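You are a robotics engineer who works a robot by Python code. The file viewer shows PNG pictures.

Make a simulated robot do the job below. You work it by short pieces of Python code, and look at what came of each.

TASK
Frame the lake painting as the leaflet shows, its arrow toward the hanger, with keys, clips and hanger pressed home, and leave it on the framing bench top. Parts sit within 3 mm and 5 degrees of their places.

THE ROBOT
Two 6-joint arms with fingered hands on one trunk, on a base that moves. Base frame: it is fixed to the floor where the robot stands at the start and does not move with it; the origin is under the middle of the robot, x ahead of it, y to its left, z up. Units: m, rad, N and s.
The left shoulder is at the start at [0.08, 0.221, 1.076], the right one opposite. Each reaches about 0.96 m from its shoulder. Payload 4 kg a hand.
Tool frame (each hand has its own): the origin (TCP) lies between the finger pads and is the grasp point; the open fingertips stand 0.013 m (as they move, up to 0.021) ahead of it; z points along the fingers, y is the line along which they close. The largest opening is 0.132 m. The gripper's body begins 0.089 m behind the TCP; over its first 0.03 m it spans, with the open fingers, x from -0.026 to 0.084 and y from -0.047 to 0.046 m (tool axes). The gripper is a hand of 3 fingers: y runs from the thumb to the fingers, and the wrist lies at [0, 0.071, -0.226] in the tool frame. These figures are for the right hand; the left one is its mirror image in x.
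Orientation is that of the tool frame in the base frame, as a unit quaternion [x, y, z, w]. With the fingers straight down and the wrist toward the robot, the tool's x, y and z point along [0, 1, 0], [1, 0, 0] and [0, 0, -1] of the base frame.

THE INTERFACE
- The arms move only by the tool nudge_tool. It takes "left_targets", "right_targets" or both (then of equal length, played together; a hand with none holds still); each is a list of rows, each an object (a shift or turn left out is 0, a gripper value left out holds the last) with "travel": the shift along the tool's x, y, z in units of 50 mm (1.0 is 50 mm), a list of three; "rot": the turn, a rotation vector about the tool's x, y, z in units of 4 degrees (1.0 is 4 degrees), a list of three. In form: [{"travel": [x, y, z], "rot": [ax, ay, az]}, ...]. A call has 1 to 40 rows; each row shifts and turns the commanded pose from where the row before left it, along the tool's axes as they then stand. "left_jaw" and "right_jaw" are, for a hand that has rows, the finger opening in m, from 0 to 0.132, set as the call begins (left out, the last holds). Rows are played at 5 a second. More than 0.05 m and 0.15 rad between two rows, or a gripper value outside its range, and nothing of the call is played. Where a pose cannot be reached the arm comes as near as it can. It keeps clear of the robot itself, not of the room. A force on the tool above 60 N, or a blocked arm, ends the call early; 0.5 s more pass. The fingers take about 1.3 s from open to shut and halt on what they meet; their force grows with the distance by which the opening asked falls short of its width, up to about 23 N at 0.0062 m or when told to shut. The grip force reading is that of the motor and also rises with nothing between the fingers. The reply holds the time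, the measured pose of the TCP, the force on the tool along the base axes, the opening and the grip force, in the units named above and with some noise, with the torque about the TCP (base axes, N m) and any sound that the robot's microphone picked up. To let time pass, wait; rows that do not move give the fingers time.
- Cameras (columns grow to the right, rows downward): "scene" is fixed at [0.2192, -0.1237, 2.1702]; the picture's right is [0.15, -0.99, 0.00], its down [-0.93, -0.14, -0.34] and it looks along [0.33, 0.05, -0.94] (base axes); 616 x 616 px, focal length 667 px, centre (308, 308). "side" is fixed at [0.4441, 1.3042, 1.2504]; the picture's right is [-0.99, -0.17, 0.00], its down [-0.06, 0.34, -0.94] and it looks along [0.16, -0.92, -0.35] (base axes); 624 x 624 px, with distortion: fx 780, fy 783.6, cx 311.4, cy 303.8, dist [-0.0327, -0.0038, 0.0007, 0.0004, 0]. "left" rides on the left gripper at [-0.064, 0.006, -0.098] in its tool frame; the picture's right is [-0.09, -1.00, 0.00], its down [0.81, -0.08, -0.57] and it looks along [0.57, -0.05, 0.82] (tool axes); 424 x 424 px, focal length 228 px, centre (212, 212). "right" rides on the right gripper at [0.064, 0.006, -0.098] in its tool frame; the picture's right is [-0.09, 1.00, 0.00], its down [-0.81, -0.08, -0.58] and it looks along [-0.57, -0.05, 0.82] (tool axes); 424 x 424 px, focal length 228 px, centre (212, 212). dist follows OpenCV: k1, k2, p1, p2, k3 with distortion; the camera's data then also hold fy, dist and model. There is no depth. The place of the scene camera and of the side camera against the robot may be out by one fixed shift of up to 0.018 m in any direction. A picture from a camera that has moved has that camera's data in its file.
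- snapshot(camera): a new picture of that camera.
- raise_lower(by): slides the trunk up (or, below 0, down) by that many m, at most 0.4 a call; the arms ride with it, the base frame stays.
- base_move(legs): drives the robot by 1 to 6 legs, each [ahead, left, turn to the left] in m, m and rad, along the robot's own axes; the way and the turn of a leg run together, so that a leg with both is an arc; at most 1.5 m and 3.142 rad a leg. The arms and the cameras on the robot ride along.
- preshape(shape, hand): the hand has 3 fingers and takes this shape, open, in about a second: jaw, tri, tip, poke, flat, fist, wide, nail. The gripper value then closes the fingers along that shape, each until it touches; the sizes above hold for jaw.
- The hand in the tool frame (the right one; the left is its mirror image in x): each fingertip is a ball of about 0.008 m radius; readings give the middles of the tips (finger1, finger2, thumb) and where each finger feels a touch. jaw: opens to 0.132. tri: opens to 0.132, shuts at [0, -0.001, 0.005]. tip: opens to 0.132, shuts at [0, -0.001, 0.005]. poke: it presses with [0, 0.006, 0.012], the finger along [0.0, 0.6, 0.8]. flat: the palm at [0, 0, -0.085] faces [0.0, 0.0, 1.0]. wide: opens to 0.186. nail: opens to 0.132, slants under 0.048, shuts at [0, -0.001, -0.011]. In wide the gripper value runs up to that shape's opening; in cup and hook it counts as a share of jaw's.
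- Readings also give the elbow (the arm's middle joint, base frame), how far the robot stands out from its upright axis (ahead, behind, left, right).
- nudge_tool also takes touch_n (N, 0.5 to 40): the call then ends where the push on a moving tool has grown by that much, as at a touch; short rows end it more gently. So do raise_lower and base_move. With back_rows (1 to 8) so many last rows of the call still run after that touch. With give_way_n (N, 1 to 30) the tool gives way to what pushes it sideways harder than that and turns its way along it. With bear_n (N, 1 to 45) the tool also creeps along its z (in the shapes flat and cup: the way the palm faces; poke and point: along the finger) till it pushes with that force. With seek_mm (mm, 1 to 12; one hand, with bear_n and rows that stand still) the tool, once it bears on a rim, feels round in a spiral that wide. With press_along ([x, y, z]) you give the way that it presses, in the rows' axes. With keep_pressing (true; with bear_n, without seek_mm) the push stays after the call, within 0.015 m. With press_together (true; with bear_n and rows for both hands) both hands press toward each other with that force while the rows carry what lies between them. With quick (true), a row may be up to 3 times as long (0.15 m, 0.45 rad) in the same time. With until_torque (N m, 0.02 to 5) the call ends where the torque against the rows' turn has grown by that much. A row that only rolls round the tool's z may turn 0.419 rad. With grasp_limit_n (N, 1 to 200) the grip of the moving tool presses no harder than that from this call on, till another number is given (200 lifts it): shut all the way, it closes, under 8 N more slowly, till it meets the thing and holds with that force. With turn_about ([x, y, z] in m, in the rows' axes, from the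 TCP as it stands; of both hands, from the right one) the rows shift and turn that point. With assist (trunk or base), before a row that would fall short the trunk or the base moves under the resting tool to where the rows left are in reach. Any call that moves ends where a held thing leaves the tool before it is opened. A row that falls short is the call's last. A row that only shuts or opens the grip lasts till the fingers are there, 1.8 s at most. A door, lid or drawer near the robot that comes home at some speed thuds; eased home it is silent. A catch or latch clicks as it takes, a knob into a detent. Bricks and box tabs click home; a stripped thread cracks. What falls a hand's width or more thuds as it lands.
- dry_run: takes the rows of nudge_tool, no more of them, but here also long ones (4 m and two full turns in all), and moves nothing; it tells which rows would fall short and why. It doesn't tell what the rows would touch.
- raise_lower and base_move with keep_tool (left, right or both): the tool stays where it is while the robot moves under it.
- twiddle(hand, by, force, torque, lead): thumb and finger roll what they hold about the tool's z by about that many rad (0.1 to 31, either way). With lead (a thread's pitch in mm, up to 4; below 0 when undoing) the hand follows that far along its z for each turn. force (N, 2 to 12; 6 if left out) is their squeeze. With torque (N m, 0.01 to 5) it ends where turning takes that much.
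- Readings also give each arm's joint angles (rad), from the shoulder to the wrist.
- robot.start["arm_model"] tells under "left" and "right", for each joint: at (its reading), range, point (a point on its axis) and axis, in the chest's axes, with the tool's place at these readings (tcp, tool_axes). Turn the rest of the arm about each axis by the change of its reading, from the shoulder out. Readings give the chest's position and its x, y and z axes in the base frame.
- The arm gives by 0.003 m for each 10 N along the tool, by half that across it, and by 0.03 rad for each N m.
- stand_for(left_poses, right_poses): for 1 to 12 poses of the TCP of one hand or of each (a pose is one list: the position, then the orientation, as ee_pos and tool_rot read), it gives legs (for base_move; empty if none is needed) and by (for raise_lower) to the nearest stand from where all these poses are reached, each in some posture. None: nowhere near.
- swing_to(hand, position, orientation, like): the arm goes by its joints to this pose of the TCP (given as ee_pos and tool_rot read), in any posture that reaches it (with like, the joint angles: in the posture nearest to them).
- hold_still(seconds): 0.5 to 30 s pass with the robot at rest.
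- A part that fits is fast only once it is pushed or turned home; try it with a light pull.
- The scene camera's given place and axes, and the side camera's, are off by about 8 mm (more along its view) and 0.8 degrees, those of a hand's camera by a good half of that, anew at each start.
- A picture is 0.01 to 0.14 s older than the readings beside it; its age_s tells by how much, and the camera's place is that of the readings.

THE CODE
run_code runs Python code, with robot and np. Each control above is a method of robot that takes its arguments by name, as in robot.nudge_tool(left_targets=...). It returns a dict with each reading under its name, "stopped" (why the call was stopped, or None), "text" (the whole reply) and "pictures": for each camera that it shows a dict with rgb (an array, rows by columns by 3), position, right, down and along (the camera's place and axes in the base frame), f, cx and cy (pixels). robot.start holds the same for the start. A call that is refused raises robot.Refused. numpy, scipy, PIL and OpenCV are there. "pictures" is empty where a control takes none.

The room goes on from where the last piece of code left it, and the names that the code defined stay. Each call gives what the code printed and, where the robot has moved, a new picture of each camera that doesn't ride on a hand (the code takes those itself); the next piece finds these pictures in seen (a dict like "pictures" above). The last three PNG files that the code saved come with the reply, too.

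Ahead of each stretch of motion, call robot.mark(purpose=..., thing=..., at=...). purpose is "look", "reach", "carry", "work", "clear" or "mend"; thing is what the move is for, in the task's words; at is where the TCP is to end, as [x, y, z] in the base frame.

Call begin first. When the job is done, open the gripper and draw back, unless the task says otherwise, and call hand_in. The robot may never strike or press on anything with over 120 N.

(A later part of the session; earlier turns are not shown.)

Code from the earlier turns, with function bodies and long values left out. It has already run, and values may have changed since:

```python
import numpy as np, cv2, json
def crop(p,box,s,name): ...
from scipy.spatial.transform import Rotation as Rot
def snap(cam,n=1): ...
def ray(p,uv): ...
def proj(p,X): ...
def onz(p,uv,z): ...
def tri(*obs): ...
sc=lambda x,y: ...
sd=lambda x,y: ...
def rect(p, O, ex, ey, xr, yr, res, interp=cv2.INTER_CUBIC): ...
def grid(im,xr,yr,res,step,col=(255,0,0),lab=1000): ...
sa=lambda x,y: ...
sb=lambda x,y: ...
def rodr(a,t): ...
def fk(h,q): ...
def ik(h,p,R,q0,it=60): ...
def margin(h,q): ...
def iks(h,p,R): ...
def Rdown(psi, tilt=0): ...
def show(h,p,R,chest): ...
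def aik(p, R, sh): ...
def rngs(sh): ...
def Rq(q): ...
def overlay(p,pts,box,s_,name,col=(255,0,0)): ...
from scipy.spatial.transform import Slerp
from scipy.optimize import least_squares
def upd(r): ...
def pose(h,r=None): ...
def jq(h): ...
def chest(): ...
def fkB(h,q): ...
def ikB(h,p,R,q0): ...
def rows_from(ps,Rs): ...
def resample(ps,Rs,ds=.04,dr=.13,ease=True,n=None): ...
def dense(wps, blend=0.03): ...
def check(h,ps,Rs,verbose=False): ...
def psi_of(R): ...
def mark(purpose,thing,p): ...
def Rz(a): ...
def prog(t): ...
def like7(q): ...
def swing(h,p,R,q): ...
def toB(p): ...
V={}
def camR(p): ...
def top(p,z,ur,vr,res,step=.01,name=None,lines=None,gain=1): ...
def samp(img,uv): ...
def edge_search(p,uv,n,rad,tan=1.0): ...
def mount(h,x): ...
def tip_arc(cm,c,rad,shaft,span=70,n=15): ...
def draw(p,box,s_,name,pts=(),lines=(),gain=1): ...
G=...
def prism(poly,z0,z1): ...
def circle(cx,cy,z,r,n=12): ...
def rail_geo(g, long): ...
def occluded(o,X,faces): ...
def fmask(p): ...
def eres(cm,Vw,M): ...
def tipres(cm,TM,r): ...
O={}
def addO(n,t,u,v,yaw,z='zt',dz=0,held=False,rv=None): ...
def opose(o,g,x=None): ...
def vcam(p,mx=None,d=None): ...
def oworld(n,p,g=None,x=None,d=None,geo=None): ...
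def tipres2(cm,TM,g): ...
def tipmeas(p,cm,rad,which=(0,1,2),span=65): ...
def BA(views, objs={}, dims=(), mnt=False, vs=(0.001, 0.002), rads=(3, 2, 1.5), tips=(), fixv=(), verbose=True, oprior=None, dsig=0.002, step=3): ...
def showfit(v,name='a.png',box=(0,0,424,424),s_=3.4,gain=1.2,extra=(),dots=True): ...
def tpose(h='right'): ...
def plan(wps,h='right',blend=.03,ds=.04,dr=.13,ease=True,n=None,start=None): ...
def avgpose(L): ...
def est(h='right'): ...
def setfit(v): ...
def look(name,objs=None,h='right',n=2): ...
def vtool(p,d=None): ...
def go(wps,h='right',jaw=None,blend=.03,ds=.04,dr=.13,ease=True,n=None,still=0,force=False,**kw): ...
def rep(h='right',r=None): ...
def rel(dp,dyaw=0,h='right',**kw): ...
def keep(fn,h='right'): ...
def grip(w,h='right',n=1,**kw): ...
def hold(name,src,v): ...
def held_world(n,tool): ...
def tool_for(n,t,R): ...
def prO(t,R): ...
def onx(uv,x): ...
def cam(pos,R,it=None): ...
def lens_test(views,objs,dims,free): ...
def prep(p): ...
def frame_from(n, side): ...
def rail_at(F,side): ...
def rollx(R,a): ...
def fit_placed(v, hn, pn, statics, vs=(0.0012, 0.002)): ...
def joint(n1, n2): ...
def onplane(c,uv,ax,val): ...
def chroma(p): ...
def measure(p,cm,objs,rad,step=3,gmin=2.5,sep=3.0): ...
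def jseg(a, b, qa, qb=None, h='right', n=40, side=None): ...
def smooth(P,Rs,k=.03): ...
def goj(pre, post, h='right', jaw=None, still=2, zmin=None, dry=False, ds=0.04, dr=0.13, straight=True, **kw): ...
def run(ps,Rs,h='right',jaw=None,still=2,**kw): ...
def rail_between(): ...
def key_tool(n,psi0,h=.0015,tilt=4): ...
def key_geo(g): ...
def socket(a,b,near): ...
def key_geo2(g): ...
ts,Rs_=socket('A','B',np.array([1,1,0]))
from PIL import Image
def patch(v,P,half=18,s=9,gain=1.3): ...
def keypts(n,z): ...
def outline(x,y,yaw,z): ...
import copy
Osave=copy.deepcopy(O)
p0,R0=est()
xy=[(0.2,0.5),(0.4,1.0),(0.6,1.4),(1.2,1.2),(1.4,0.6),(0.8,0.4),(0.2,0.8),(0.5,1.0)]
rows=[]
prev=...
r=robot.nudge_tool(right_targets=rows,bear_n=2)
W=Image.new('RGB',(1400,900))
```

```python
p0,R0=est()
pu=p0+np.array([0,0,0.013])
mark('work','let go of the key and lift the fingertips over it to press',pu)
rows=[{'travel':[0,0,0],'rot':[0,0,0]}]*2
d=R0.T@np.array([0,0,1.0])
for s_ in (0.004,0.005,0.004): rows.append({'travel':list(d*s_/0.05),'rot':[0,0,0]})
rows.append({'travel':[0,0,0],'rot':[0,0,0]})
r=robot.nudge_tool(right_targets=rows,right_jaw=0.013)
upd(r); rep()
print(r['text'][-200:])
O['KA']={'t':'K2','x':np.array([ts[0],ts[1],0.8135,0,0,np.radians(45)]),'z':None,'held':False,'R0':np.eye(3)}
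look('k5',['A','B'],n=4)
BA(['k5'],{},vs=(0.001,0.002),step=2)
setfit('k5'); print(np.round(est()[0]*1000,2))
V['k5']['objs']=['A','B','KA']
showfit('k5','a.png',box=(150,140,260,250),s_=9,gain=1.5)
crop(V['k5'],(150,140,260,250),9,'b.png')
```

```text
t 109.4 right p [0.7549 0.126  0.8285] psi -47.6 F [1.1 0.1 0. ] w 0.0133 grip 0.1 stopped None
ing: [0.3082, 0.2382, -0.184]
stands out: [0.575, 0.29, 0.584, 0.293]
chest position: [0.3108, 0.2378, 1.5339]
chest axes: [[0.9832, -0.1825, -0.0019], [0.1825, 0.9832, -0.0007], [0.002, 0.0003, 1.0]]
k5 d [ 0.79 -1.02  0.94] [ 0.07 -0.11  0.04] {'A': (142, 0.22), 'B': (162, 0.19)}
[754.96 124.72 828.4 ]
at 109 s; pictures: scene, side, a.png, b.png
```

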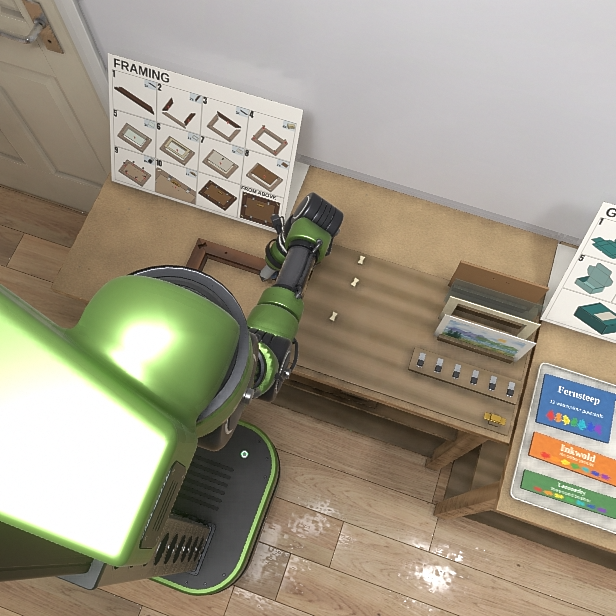

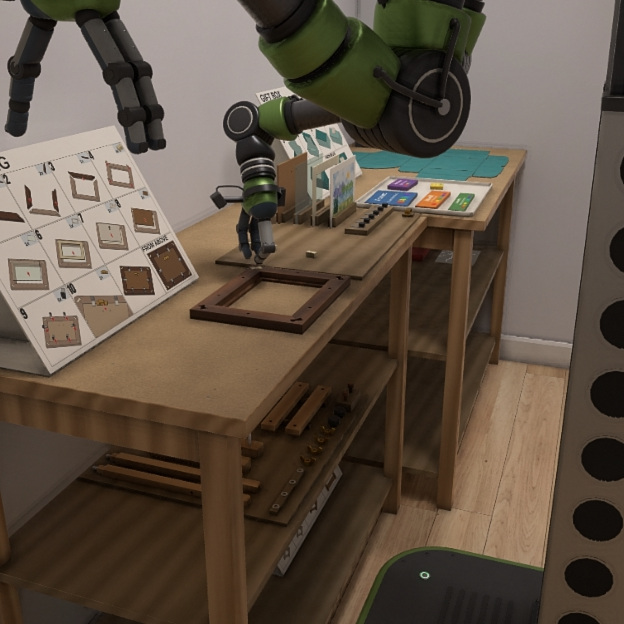

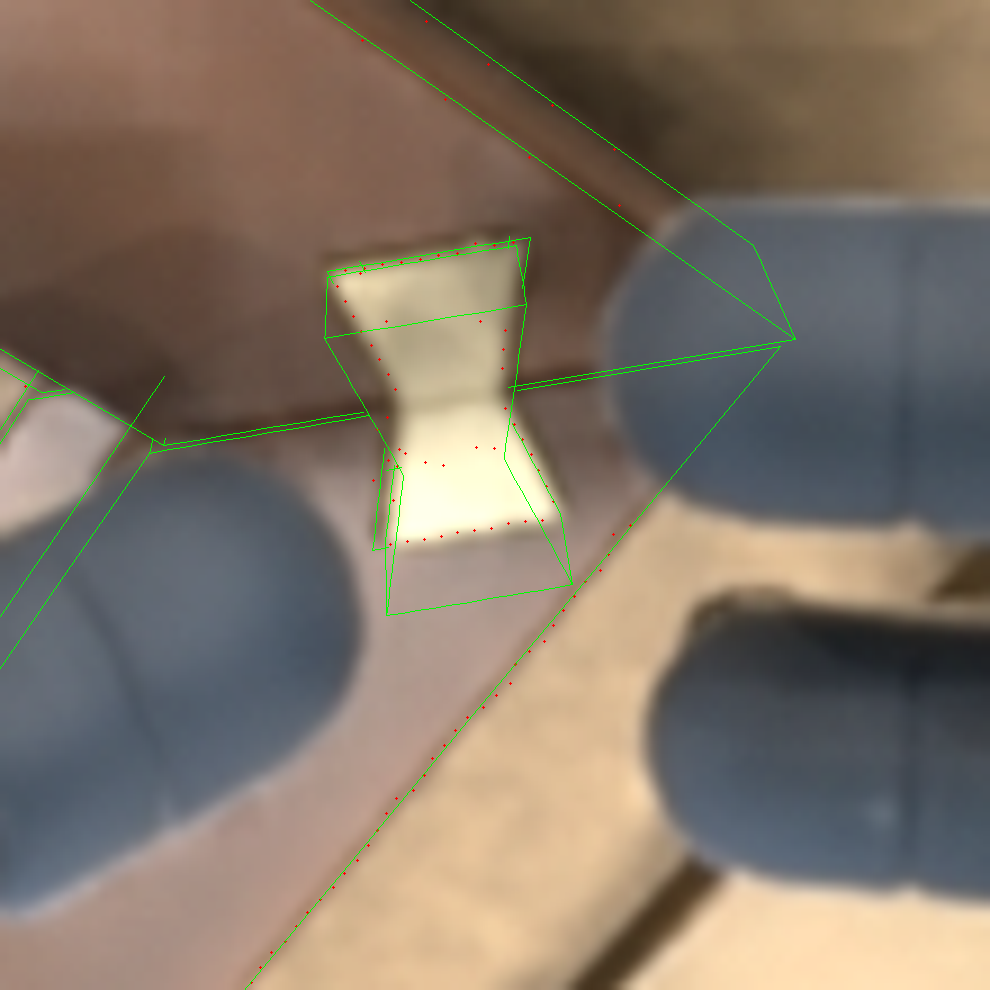

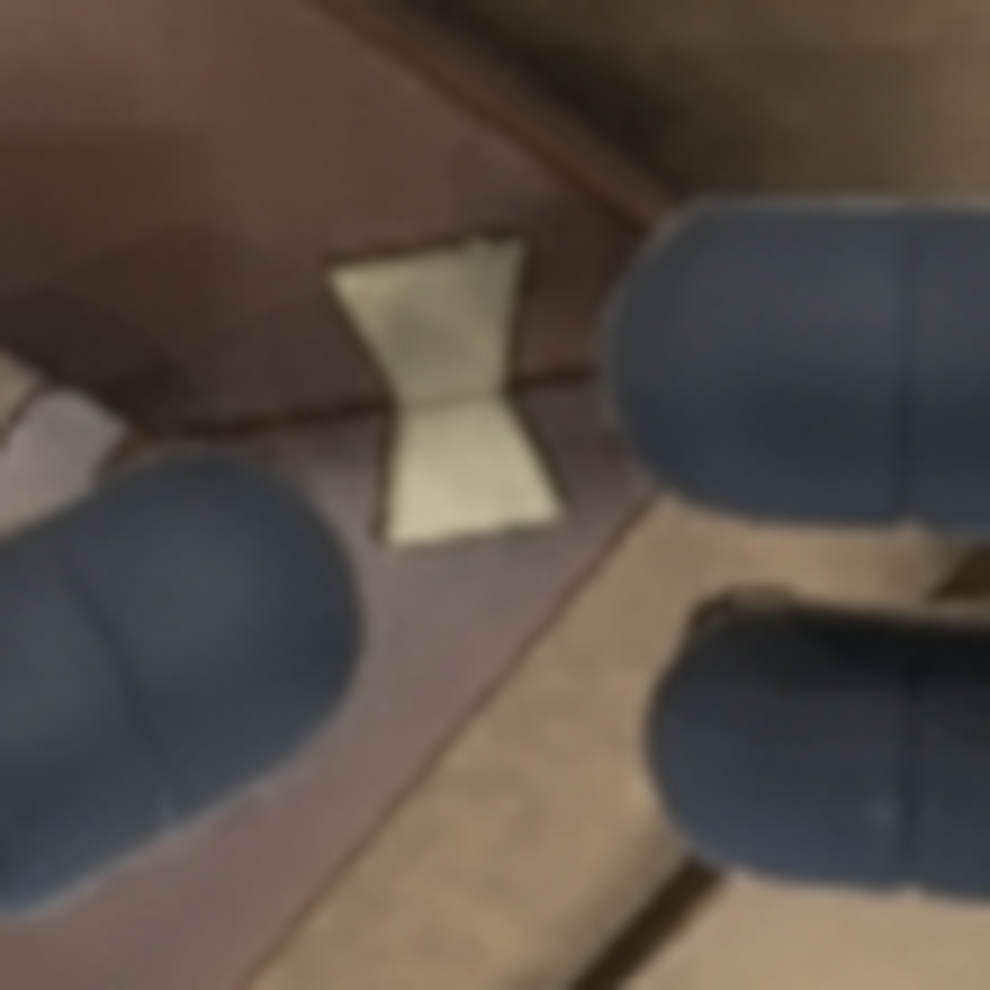

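```python
O['KA']['x'][2]=0.8045
V['k5']['objs']=['A','B','KA']
BA(['k5'],{'KA':(0,1,2,5),'A':(0,1,5)},vs=(0.001,0.002),step=2)
joint('A','B')
O['A']=copy.deepcopy(Osave['A'])
V['k5']['objs']=['A','B','KA','D','K3t']
BA(['k5'],{'KA':(0,1,2,5),'B':(0,1,5)},vs=(0.001,0.002),step=2)
joint('A','B');joint('B','D')
showfit('k5','a.png')
print(key_tool('K3t',270))
print(O['D']['x'],O['C']['x'])
```

```text
KA [751.36 124.65 801.28] [ 0.    0.   45.32] +- [ 1.77  1.33  4.41 35.75]
A [767.94 230.7    0.  ] [ 0.    0.   90.07] +- [0.36 0.24 2.22]
k5 d [ 1.4  -0.76  1.43] [ 0.08 -0.13  0.07] {'A': (122, 0.19), 'B': (137, 0.2), 'KA': (4, 0.04)}
A B gap 0.99 shear 0.89 angle 0.02 d [-1.33 -0.07  0.  ]
KA [751.36 124.65 801.28] [ 0.    0.   45.32] +- [ 10.  10.  10. 200.]
B [673.19 112.31   0.  ] [ 0.    0.   -0.03] +- [0.16 0.2  1.58]
k5 d [ 0.49 -0.63 -0.23] [ 0.42  0.02 -0.07] {'A': (122, 0.3), 'B': (157, 0.19), 'D': (7, 0.23), 'K3t': (26, 0.23)}
A B gap -0.67 shear 1.20 angle -0.04 d [-0.37  1.32  0.  ]
B D gap -0.50 shear 0.22 angle 0.00 d [ 0.51 -0.2   0.  ]
(array([0.6911, 0.006 , 0.8085]), array([[ 0.9918, -0.1275, -0.0089],
       [-0.1278, -0.9894, -0.0692],
       [ 0.    ,  0.0698, -0.9976]]))
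[ 0.5797  0.2314  0.      0.      0.     -1.5713] [ 0.6732  0.3502  0.      0.      0.     -3.139 ]
at 109 s; pictures: a.png
```

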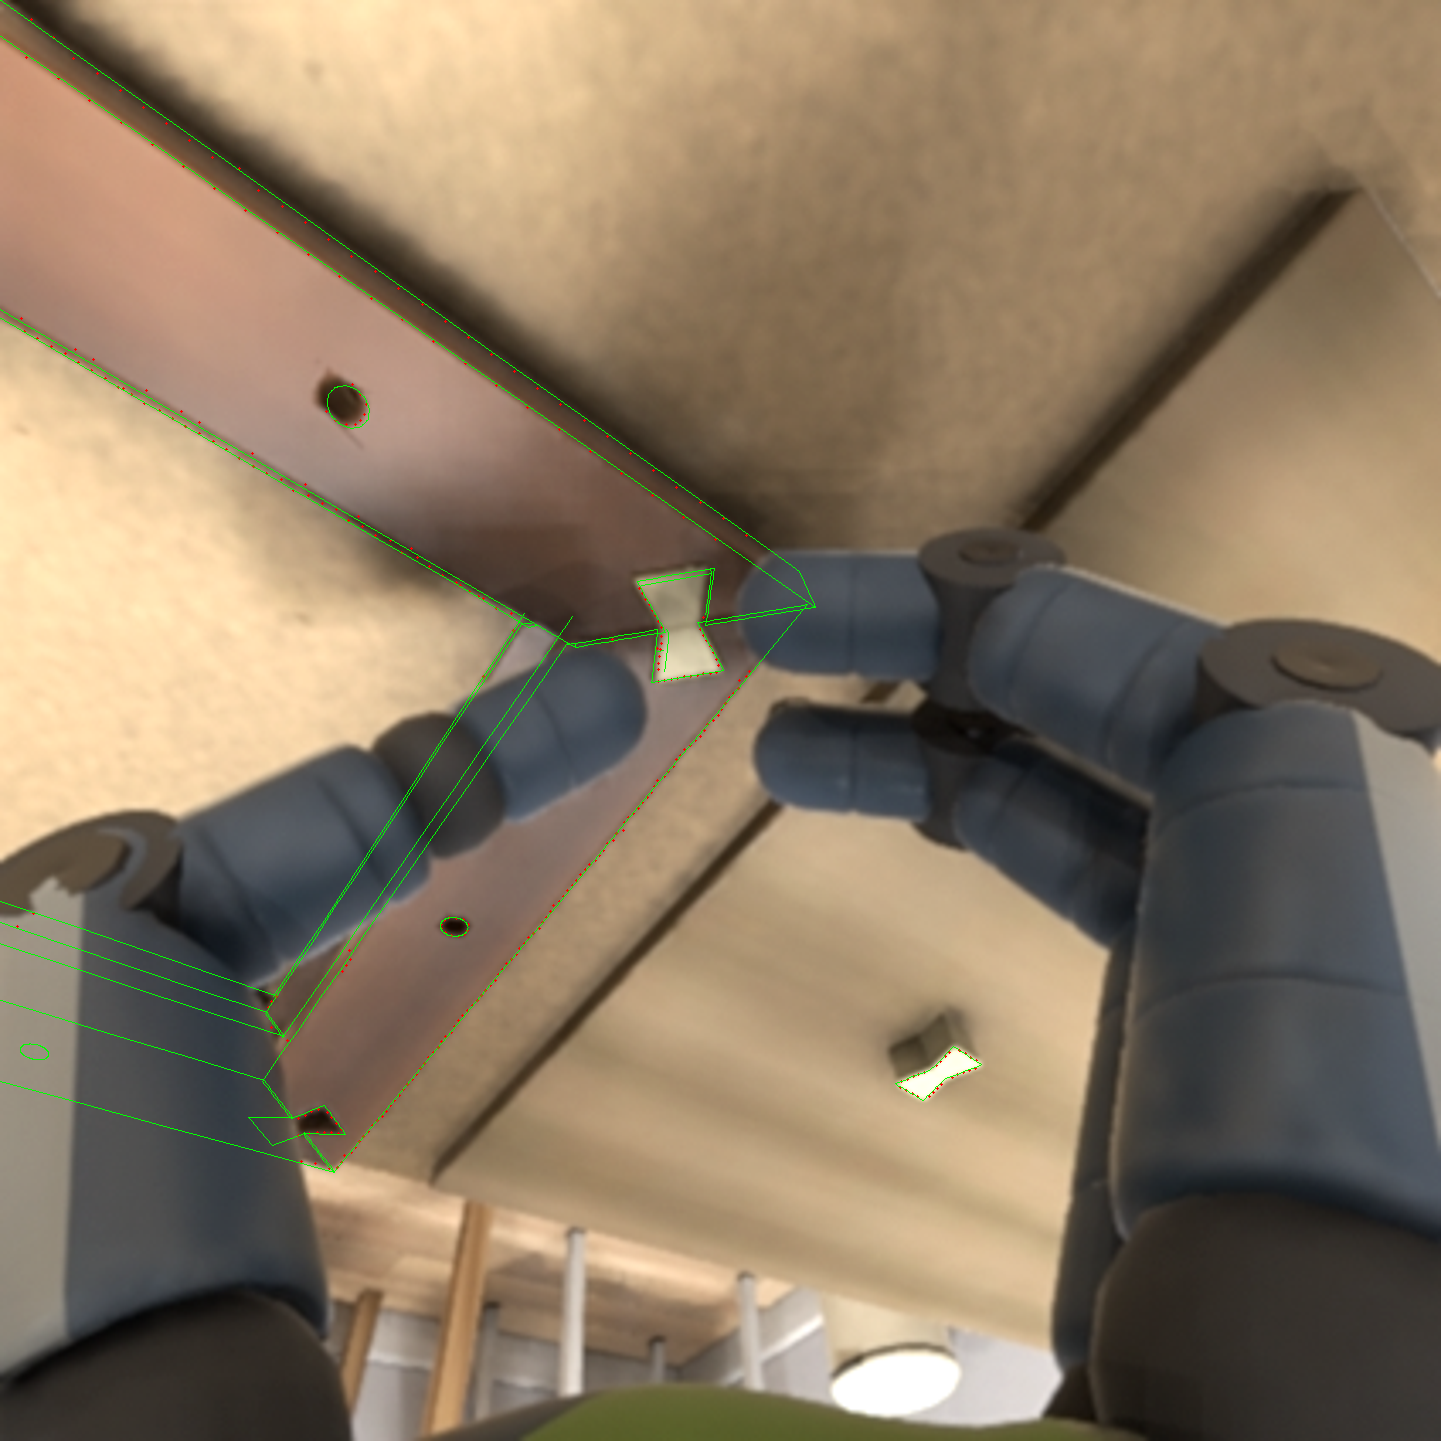

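```python
O['B']=copy.deepcopy(Osave['B']); O['A']=copy.deepcopy(Osave['A'])
O['A']['x'][:2]=[0.7678,0.2304]
V['k5']['objs']=['A','B']
BA(['k5'],{},vs=(0.001,0.002),step=2); setfit('k5')
O['KA']['x'][:3]=[0.75245,0.12625,0.8044]
pk,Rk=key_tool('K3t',270)
p0,R0=est()
ph=pk+np.array([0,0,0.022])
mark('reach','second butterfly key',pk)
mid=(p0+ph)/2+np.array([0,0,0.018])
Rm=Slerp([0,1],Rot.from_matrix([R0,Rk]))(0.5).as_matrix()
r=go([(p0+np.array([-0.004,-0.008,0.010]),R0),(mid,Rm),(ph,Rk)],jaw=0.018,still=2)
look('m0',['K3t','B','D'],n=3)
BA(['m0'],{'K3t':(0,1,5)},vs=(0.001,0.002),step=2)
setfit('m0')
showfit('m0','a.png')
```

```text
k5 d [ 1.06 -0.9   1.18] [ 0.06 -0.11  0.04] {'A': (143, 0.21), 'B': (161, 0.22)}
check right rows 9 min margins [1.55 1.14 1.08 2.25 0.26 1.7 ] ik err 0.0000 max dq 0.08 end q [ 0.32 -0.01  1.4   0.61 -1.54  1.31]
t 111.7 right p [0.6901 0.0071 0.8285] psi -97.3 F [-0.2 -0.2  0.2] w 0.018 grip 0.1 stopped None
   cam [0.69   0.0055 0.8285] err mm [-1.1 -0.5 -2. ] deg [0.2  0.13 0.06]
K3t [690.8    4.63   0.  ] [ 0.    0.   -7.44] +- [ 0.48  0.37 10.23]
m0 d [-0.6  -1.79 -0.05] [-0.06 -0.03  0.06] {'K3t': (47, 0.15), 'B': (112, 0.08), 'D': (27, 0.19)}
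at 112 s; pictures: scene, side, a.png
```

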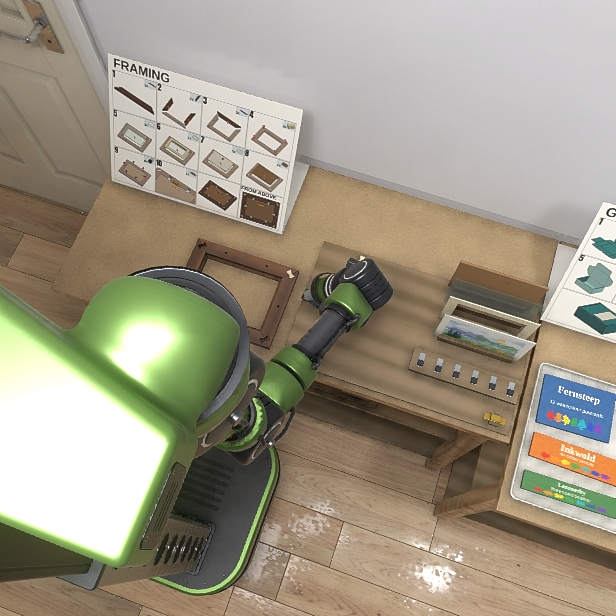

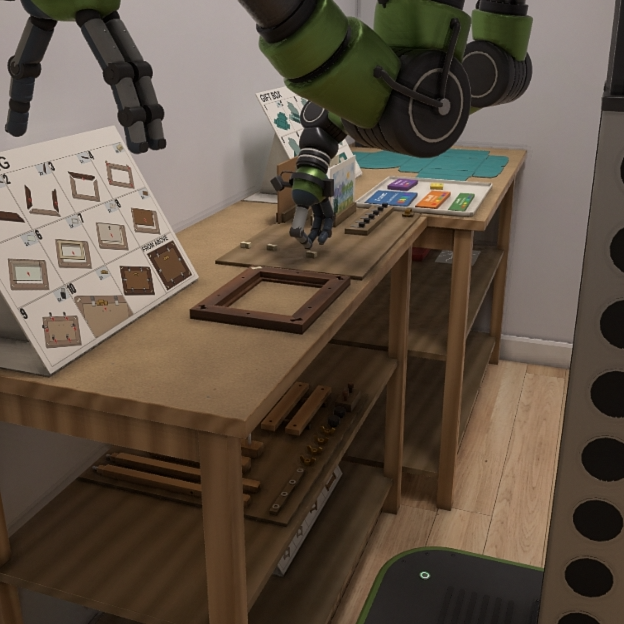

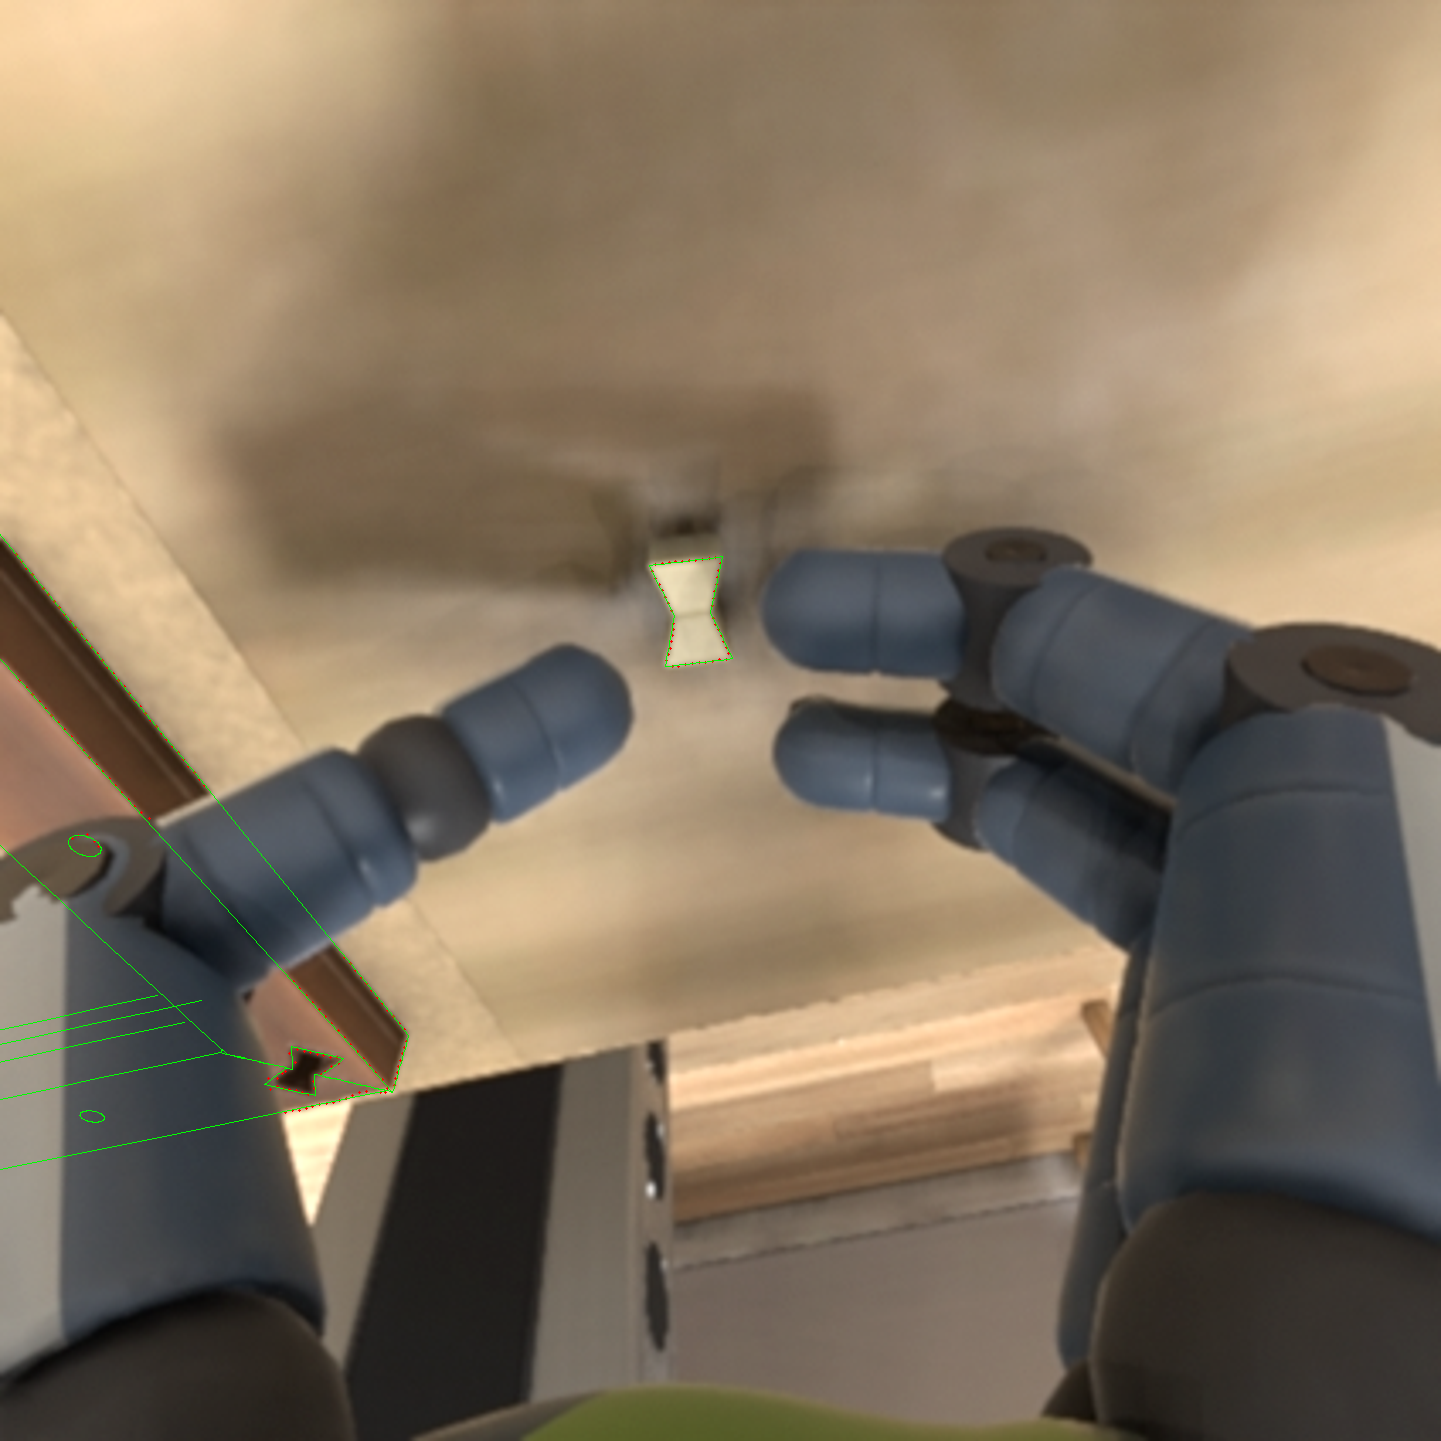

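```python
pk,Rk=key_tool('K3t',270)
mark('reach','second butterfly key',pk)
r=go([(pk+np.array([0,0,0.008]),Rk),(pk,Rk)],ds=0.005,blend=0.003,touch_n=3,still=0)
grip(0,n=5,grasp_limit_n=4)
O['K3g']=copy.deepcopy(O['K3t']); O['K3g']['t']='K2'
look('m1',['K3g','B','D'],n=4)
BA(['m1'],{'K3g':(0,1,5)},vs=(0.001,0.002),step=2)
setfit('m1')
hold('Kh','K3g','m1'); print(np.round(O['Kh']['x'][:3]*1000,2), np.round(O['Kh']['R0'],3))
showfit('m1','a.png',box=(150,140,260,250),s_=9,gain=1.3)
```

```text
check right rows 6 min margins [1.54 1.14 1.18 2.25 0.47 1.71] ik err 0.0000 max dq 0.02 end q [ 0.33  0.01  1.3   0.62 -1.48  1.26]
t 113.4 right p [0.6912 0.0048 0.8077] psi -97.7 F [-0.2  1.1 -0.3] w 0.018 grip 0.1 stopped None
   cam [0.6903 0.006  0.8069] err mm [-0.4  2.4 -1.5] deg [ 0.13  0.18 -0.37]
t 115.0 right p [0.6912 0.0047 0.8076] psi -97.7 F [ 0.  -0.3  0. ] w 0.0053 grip 4.4 stopped None
    {'right_touch': [[0.0102, 0.0041, -0.0112], [-0.008, 0.0064, -0.011], [0.0008, -0.0044, -0.012]]}
   tips [[0.0126, 0.0113, -0.0111], [-0.0121, 0.0113, -0.0114], [0.0003, -0.011, -0.0118]]
K3g [689.97   4.82   0.  ] [ 0.    0.   -9.46] +- [ 0.42  0.44 29.39]
m1 d [-0.6  -0.99 -0.  ] [0.01 0.03 0.03] {'K3g': (26, 0.29), 'B': (53, 0.07), 'D': (6, 0.19)}
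[-0.19 -0.94  0.87] [[ 0.999  0.032 -0.003]
 [ 0.032 -0.997  0.068]
 [-0.001 -0.068 -0.998]]
at 115 s; pictures: scene, side, a.png
```

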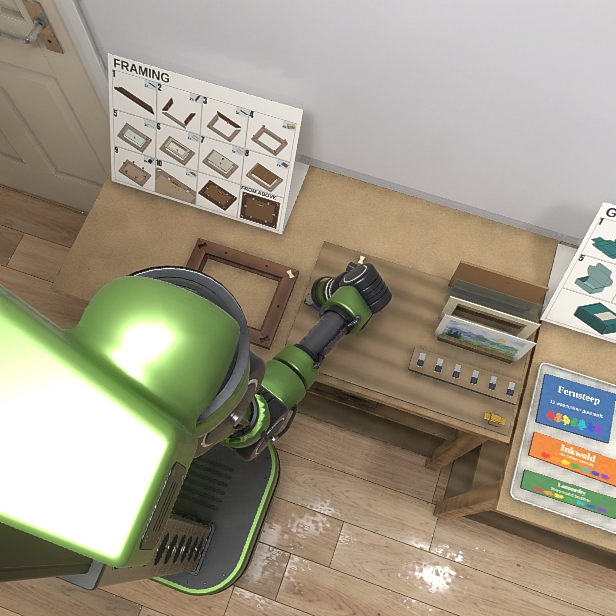

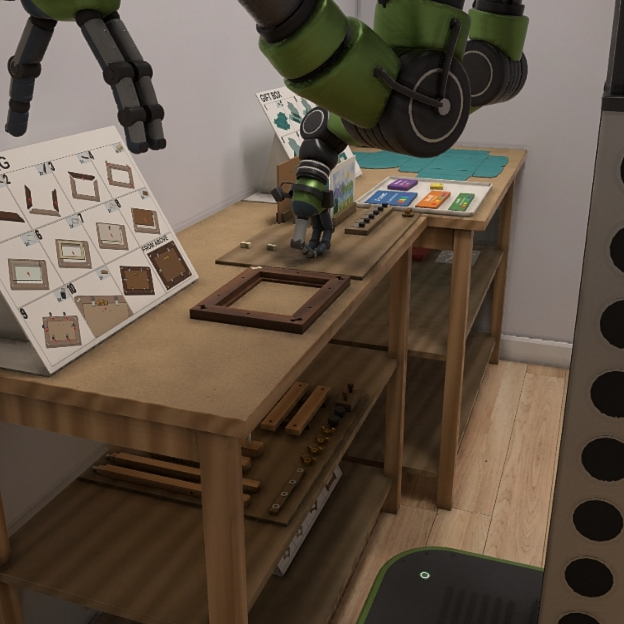

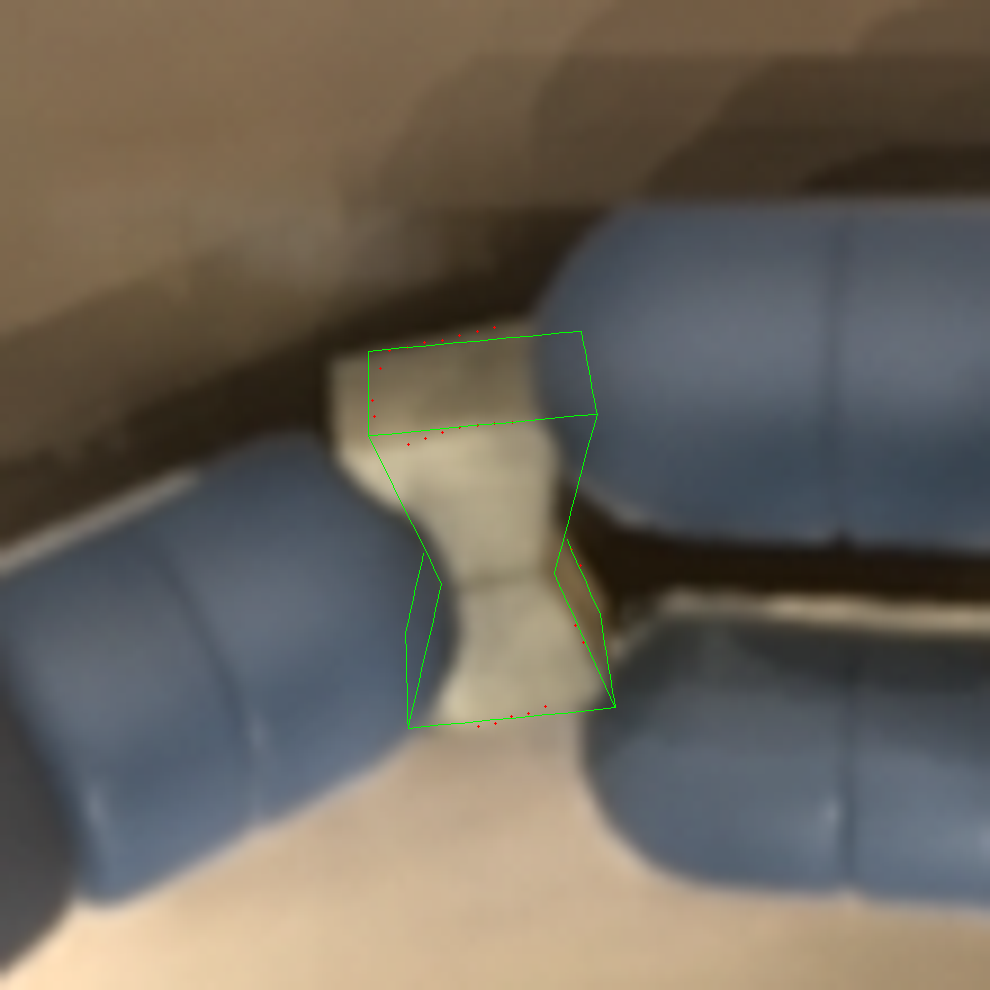

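```python
def fit_key(v,name,starts=(-10,-6,-3,0,3)):
    base=copy.deepcopy(O[name]); best=None
    for dy in starts:
        O[name]=copy.deepcopy(base); O[name]['x'][5]+=np.radians(dy)
        O[name]['x'][:2]+= (est()[1]@np.array([0,-0.0008,0]))[:2]
        BA([v],{name:(0,1,5)},vs=(0.001,0.002),step=1,rads=(2,1.5,1.5))
    return
c=vcam(V['m1'])
pix=lambda x,y:np.array([150+x/9-0.5,140+y/9-0.5])
kl,ka,kb=G['kl'],G['ka'],G['kb']
obs=[((kl,kb,0.0111),pix(336,458)),((kl,kb,0.002),pix(330,362)),((0,-ka,0.0111),pix(550,573)),((-kl,-kb,0.0111),pix(612,692))]
def res(x):
    R=Rz(np.degrees(x[2]))
    return np.concatenate([np.array(proj(c,np.array([x[0],x[1],G['zt']])+R@np.array(P)))-q for P,q in obs])
s=least_squares(res,O['K3g']['x'][[0,1,5]],x_scale=[1e-3,1e-3,1e-2]); print(s.x[:2]*1000,np.degrees(s.x[2]),np.round(s.fun,2))
O['K3g']['x'][[0,1,5]]=s.x
BA(['m1'],{'K3g':(0,1,5)},vs=(0.001,0.002),step=1,rads=(1.5,1.2,1.2))
setfit('m1')
hold('Kh','K3g','m1'); print(np.round(O['Kh']['x'][:3]*1000,2), np.round(O['Kh']['R0'],3))
showfit('m1','a.png',box=(150,140,260,250),s_=9,gain=1.3)
```

```text
[690.4073   5.7347] -2.817735949258678 [-0.27 -0.68  0.71  0.51 -1.23 -0.37  0.86  0.63]
K3g [690.05   5.83   0.  ] [ 0.    0.   -3.03] +- [0.41 0.36 9.5 ]
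m1 d [-0.94 -0.68 -0.37] [0.03 0.08 0.06] {'K3g': (71, 0.3), 'B': (59, 0.05), 'D': (6, 0.18)}
[ 0.14 -1.67  0.45] [[ 0.997 -0.08  -0.004]
 [-0.079 -0.995  0.068]
 [-0.009 -0.068 -0.998]]
at 115 s; pictures: a.png
```

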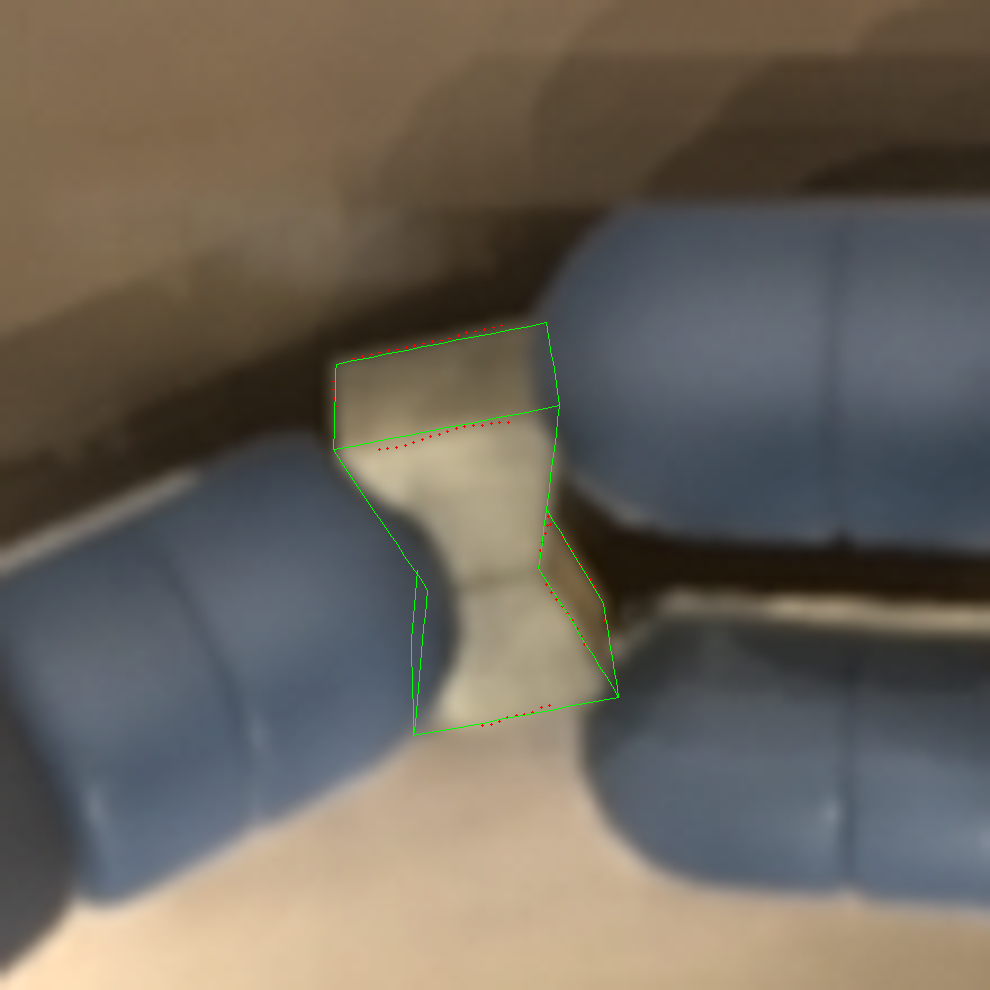

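```python
O['Kh']['x'][:3]+=np.array([-0.57,-0.05,0.82])*0.0008
ts,Rs_=socket('B','D',np.array([1,-1,0]))
pt,Rt=tool_for('Kh',ts+np.array([0,0,0.0045]),Rs_)
p0,R0=est()
print(np.round(pt,4),psi_of(Rt))
mark('carry','butterfly key to near right corner socket',pt)
r=go([(p0+np.array([0,0,0.030]),R0),(pt+np.array([0,0,0.016]),Rt),(pt,Rt)],blend=0.018,still=2)
look('m2',['B','D'],n=4)
BA(['m2'],{},vs=(0.001,0.002),step=2)
Osave=copy.deepcopy(O)
BA(['m2'],{'D':(0,1,5)},vs=(0.001,0.002),step=2)
setfit('m2')
ts,Rs_=socket('B','D',np.array([1,-1,0])); print(np.round(ts*1000,2))
print(prO(*held_world('Kh',est())))
V['m2']['objs']=['B','D','Kh']
showfit('m2','a.png')
showfit('m2','b.png',box=(150,140,260,250),s_=9,gain=1.5)
```

```text
B D gap -0.03 shear 1.43 angle -0.12 d [1.03 0.99 0.  ]
[0.593  0.1253 0.8213] -139.52046788910883
check right rows 9 min margins [1.54 0.75 0.82 2.22 0.48 0.7 ] ik err 0.0000 max dq 0.19 end q [-0.1  -0.39  1.7   0.48 -0.84  2.29]
t 117.4 right p [0.5932 0.1275 0.8223] psi -139.6 F [ 0.3  0.3 -0.1] w 0.005 grip 3.7 stopped None
    {'right_touch': [[0.0099, 0.0048, -0.0107], [-0.0068, 0.0062, -0.011], [0.0012, -0.0037, -0.0113]]}
   cam [0.5921 0.1261 0.8216] err mm [-0.9  0.9  0.4] deg [-0.31 -0.34 -0.15]
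m2 d [-0.27 -0.34 -0.46] [-0.07 -0.13 -0.11] {'B': (181, 0.17), 'D': (141, 0.22)}
D [579.   231.52   0.  ] [  0.     0.   -89.64] +- [0.24 0.29 1.81]
m2 d [-0.39 -0.65 -0.25] [ 0.02 -0.06  0.09] {'B': (180, 0.16), 'D': (135, 0.21)}
B D gap 0.15 shear 1.64 angle 0.27 d [1.05 1.27 0.  ]
[594.03 126.7  815.55]
[593.4  126.46 820.05] yaw -44.94 tilt [-0.11 -0.2 ]
at 117 s; pictures: scene, side, a.png, b.png
```

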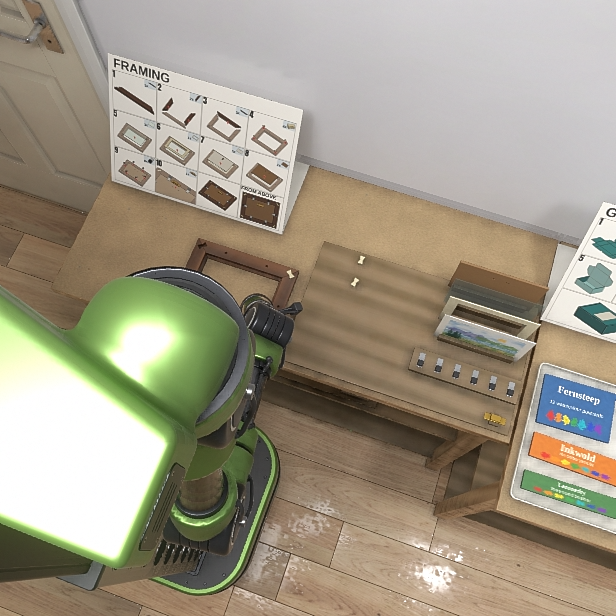

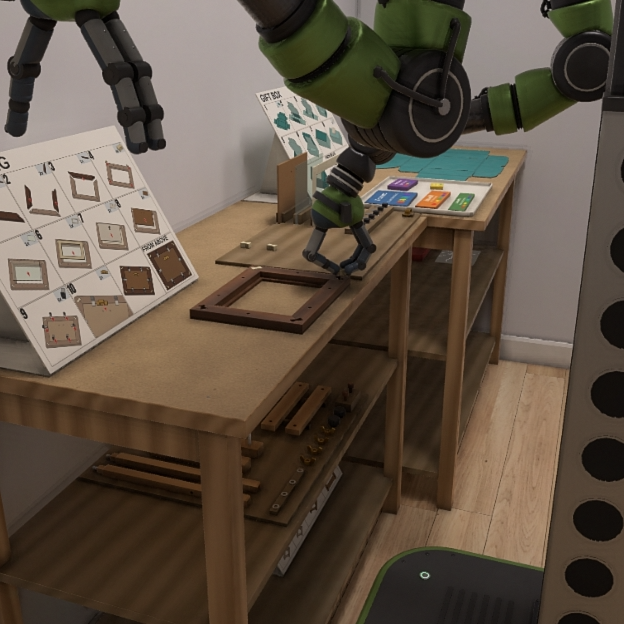

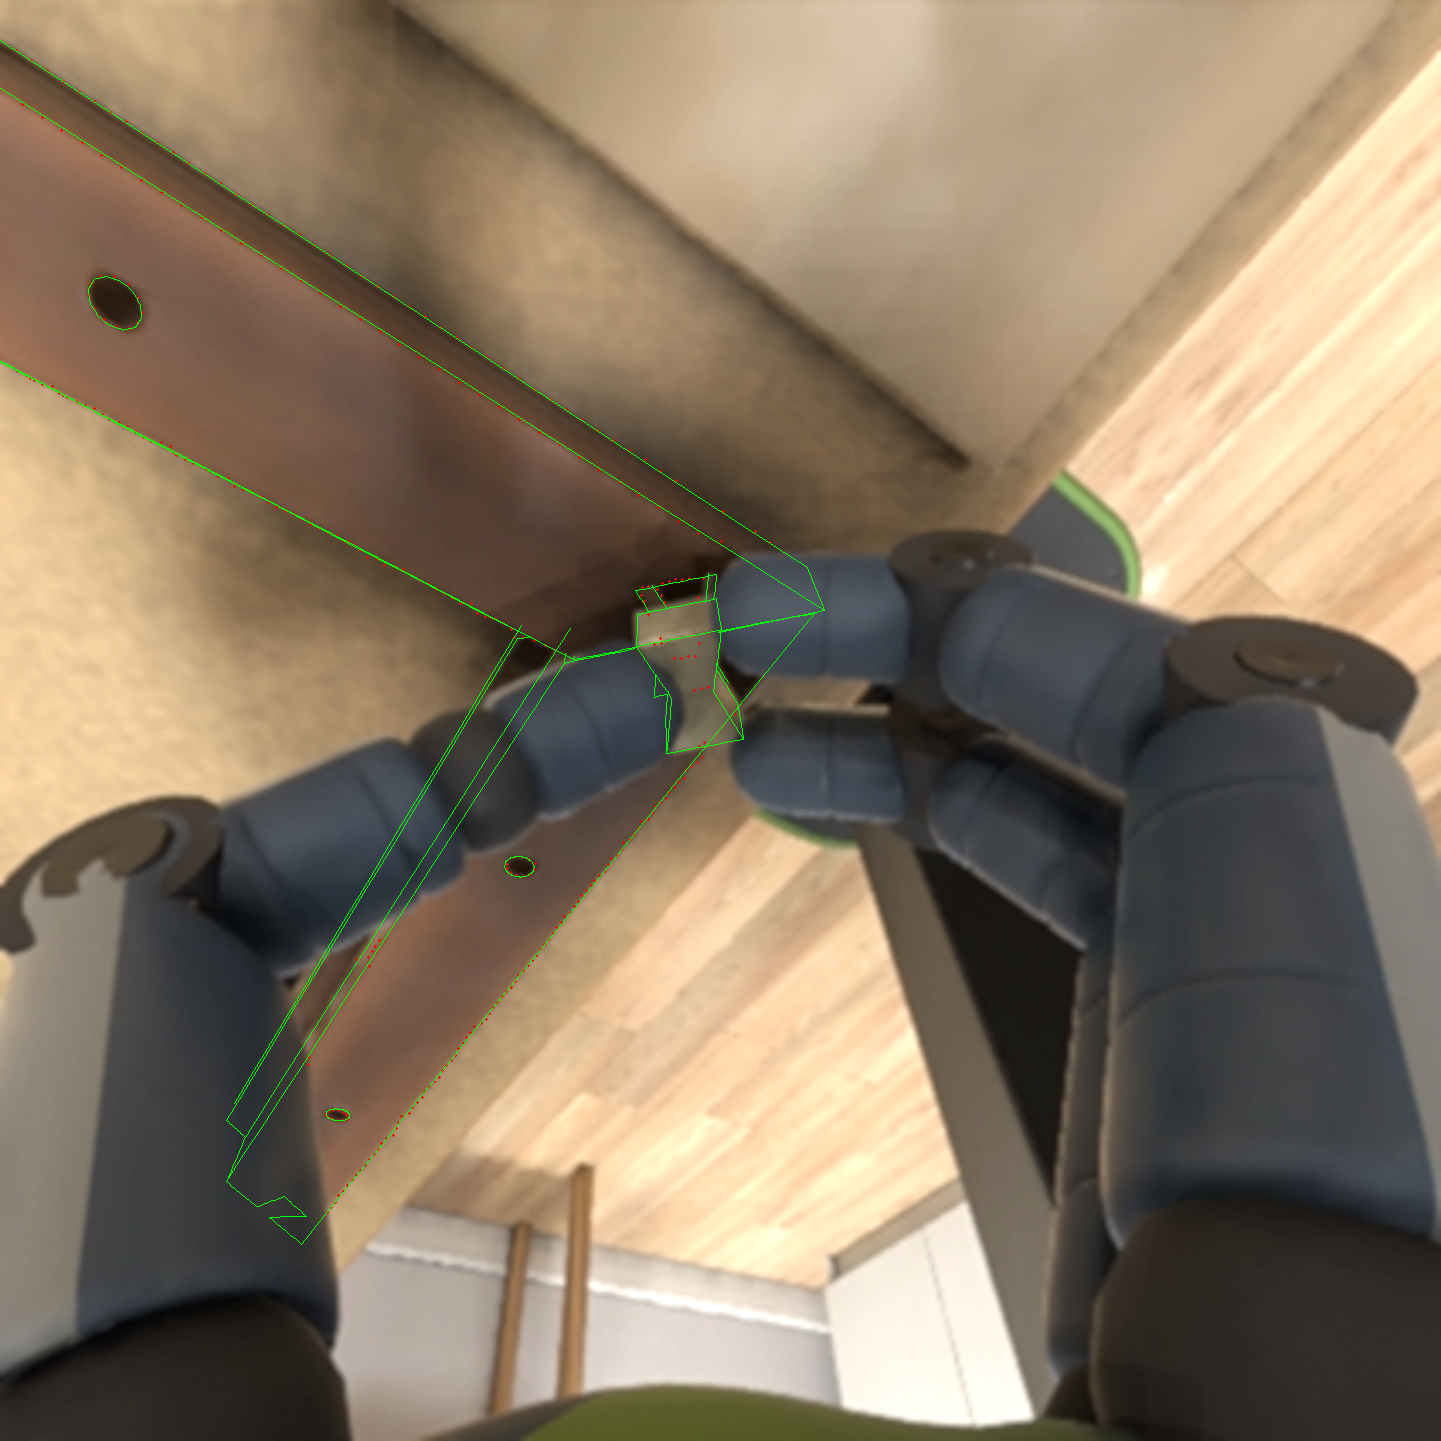

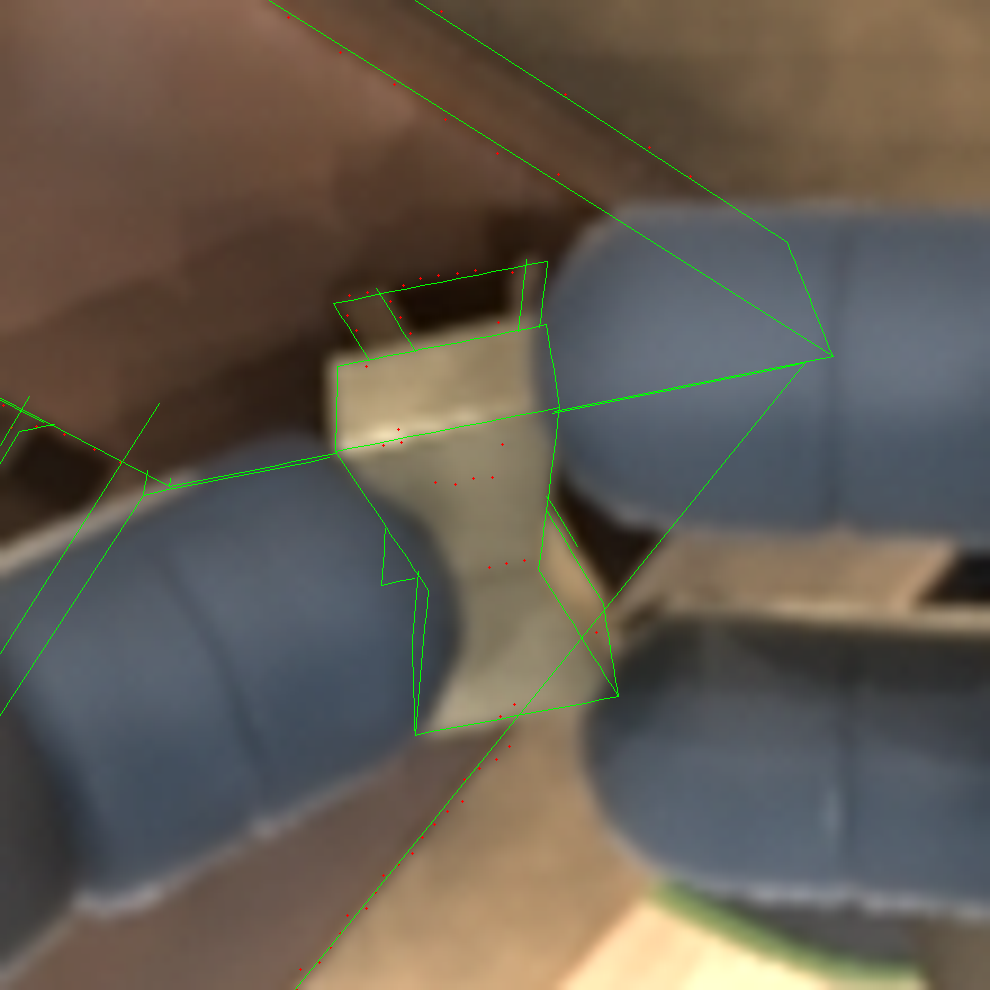

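```python
def keypose(ts,Rs_,y=0,x=0,z=0,pitch=0):
    # y: along tool +y (fingers' side), x: along key axis toward camera; pitch>0 lowers the far (-x) end
    ex=Rs_[:,0]; ey=np.cross(ex,[0,0,1.0])
    ey=ey*np.sign(ey@est()[1][:,1])
    Rp=Rot.from_rotvec(np.cross([0,0,1.0],ex)*np.radians(-pitch)).as_matrix()
    return tool_for('Kh',ts+ex*x+ey*y+np.array([0,0,z]),Rp@Rs_)
t_,R_=held_world('Kh',keypose(ts,Rs_,pitch=5)); print('far end dz',(R_@np.array([-0.009,0,0]))[2]*1000)
w1=keypose(ts,Rs_,y=-0.0007,z=0.002,pitch=5); w2=keypose(ts,Rs_,y=-0.0007,z=-0.004,pitch=5)
mark('work','set butterfly key into near right socket',keypose(ts,Rs_,y=0.0007,z=-0.002)[0])
r=go([w1,w2],ds=0.0012,dr=0.045,blend=0.0,ease=False,touch_n=2.5)
look('m3',['B','D'],n=4)
BA(['m3'],{},vs=(0.001,0.002),step=2); setfit('m3')
t_,R_=held_world('Kh',est()); print(prO(t_,R_), np.round((t_-ts)@est()[1]*1000,2))
V['m3']['objs']=['B','D','Kh']
showfit('m3','b.png',box=(150,140,260,250),s_=9,gain=1.5,dots=False)
```

```text
far end dz -0.7844016847289235
check right rows 8 min margins [1.69 0.74 0.85 2.39 1.17 0.64] ik err 0.0000 max dq 0.04 end q [-0.17 -0.41  1.69  0.39 -0.72  2.36]
t 119.8 right p [0.5949 0.1286 0.8158] psi -139.8 F [-0.9 -2.   1.5] w 0.0039 grip 3.6 stopped stopped in row 8 (right hand): the force on the tool changed by as much as was asked; the commanded pose now lies on the row's line, as far along as the tool got
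    {'right_touch': [[0.0108, 0.0039, -0.0108], [-0.0072, 0.0058, -0.01], [-0.0013, -0.0055, -0.0089]], 'stopped in row 8 (right hand)': "the force on the tool changed by as much as was asked; the commanded pose now lies on the row's line, as far along as the tool got"}
   cam [0.5942 0.1277 0.8158] err mm [0.8 1.7 3. ] deg [ 0.22  0.27 -0.19]
m3 d [-1.06 -0.96 -0.56] [ 0.08 -0.12  0.07] {'B': (183, 0.23), 'D': (120, 0.29)}
[594.47 128.25 814.01] yaw -44.89 tilt [-3.25 -3.38] [-1.01 -1.43  1.38]
at 120 s; pictures: scene, side, b.png
```

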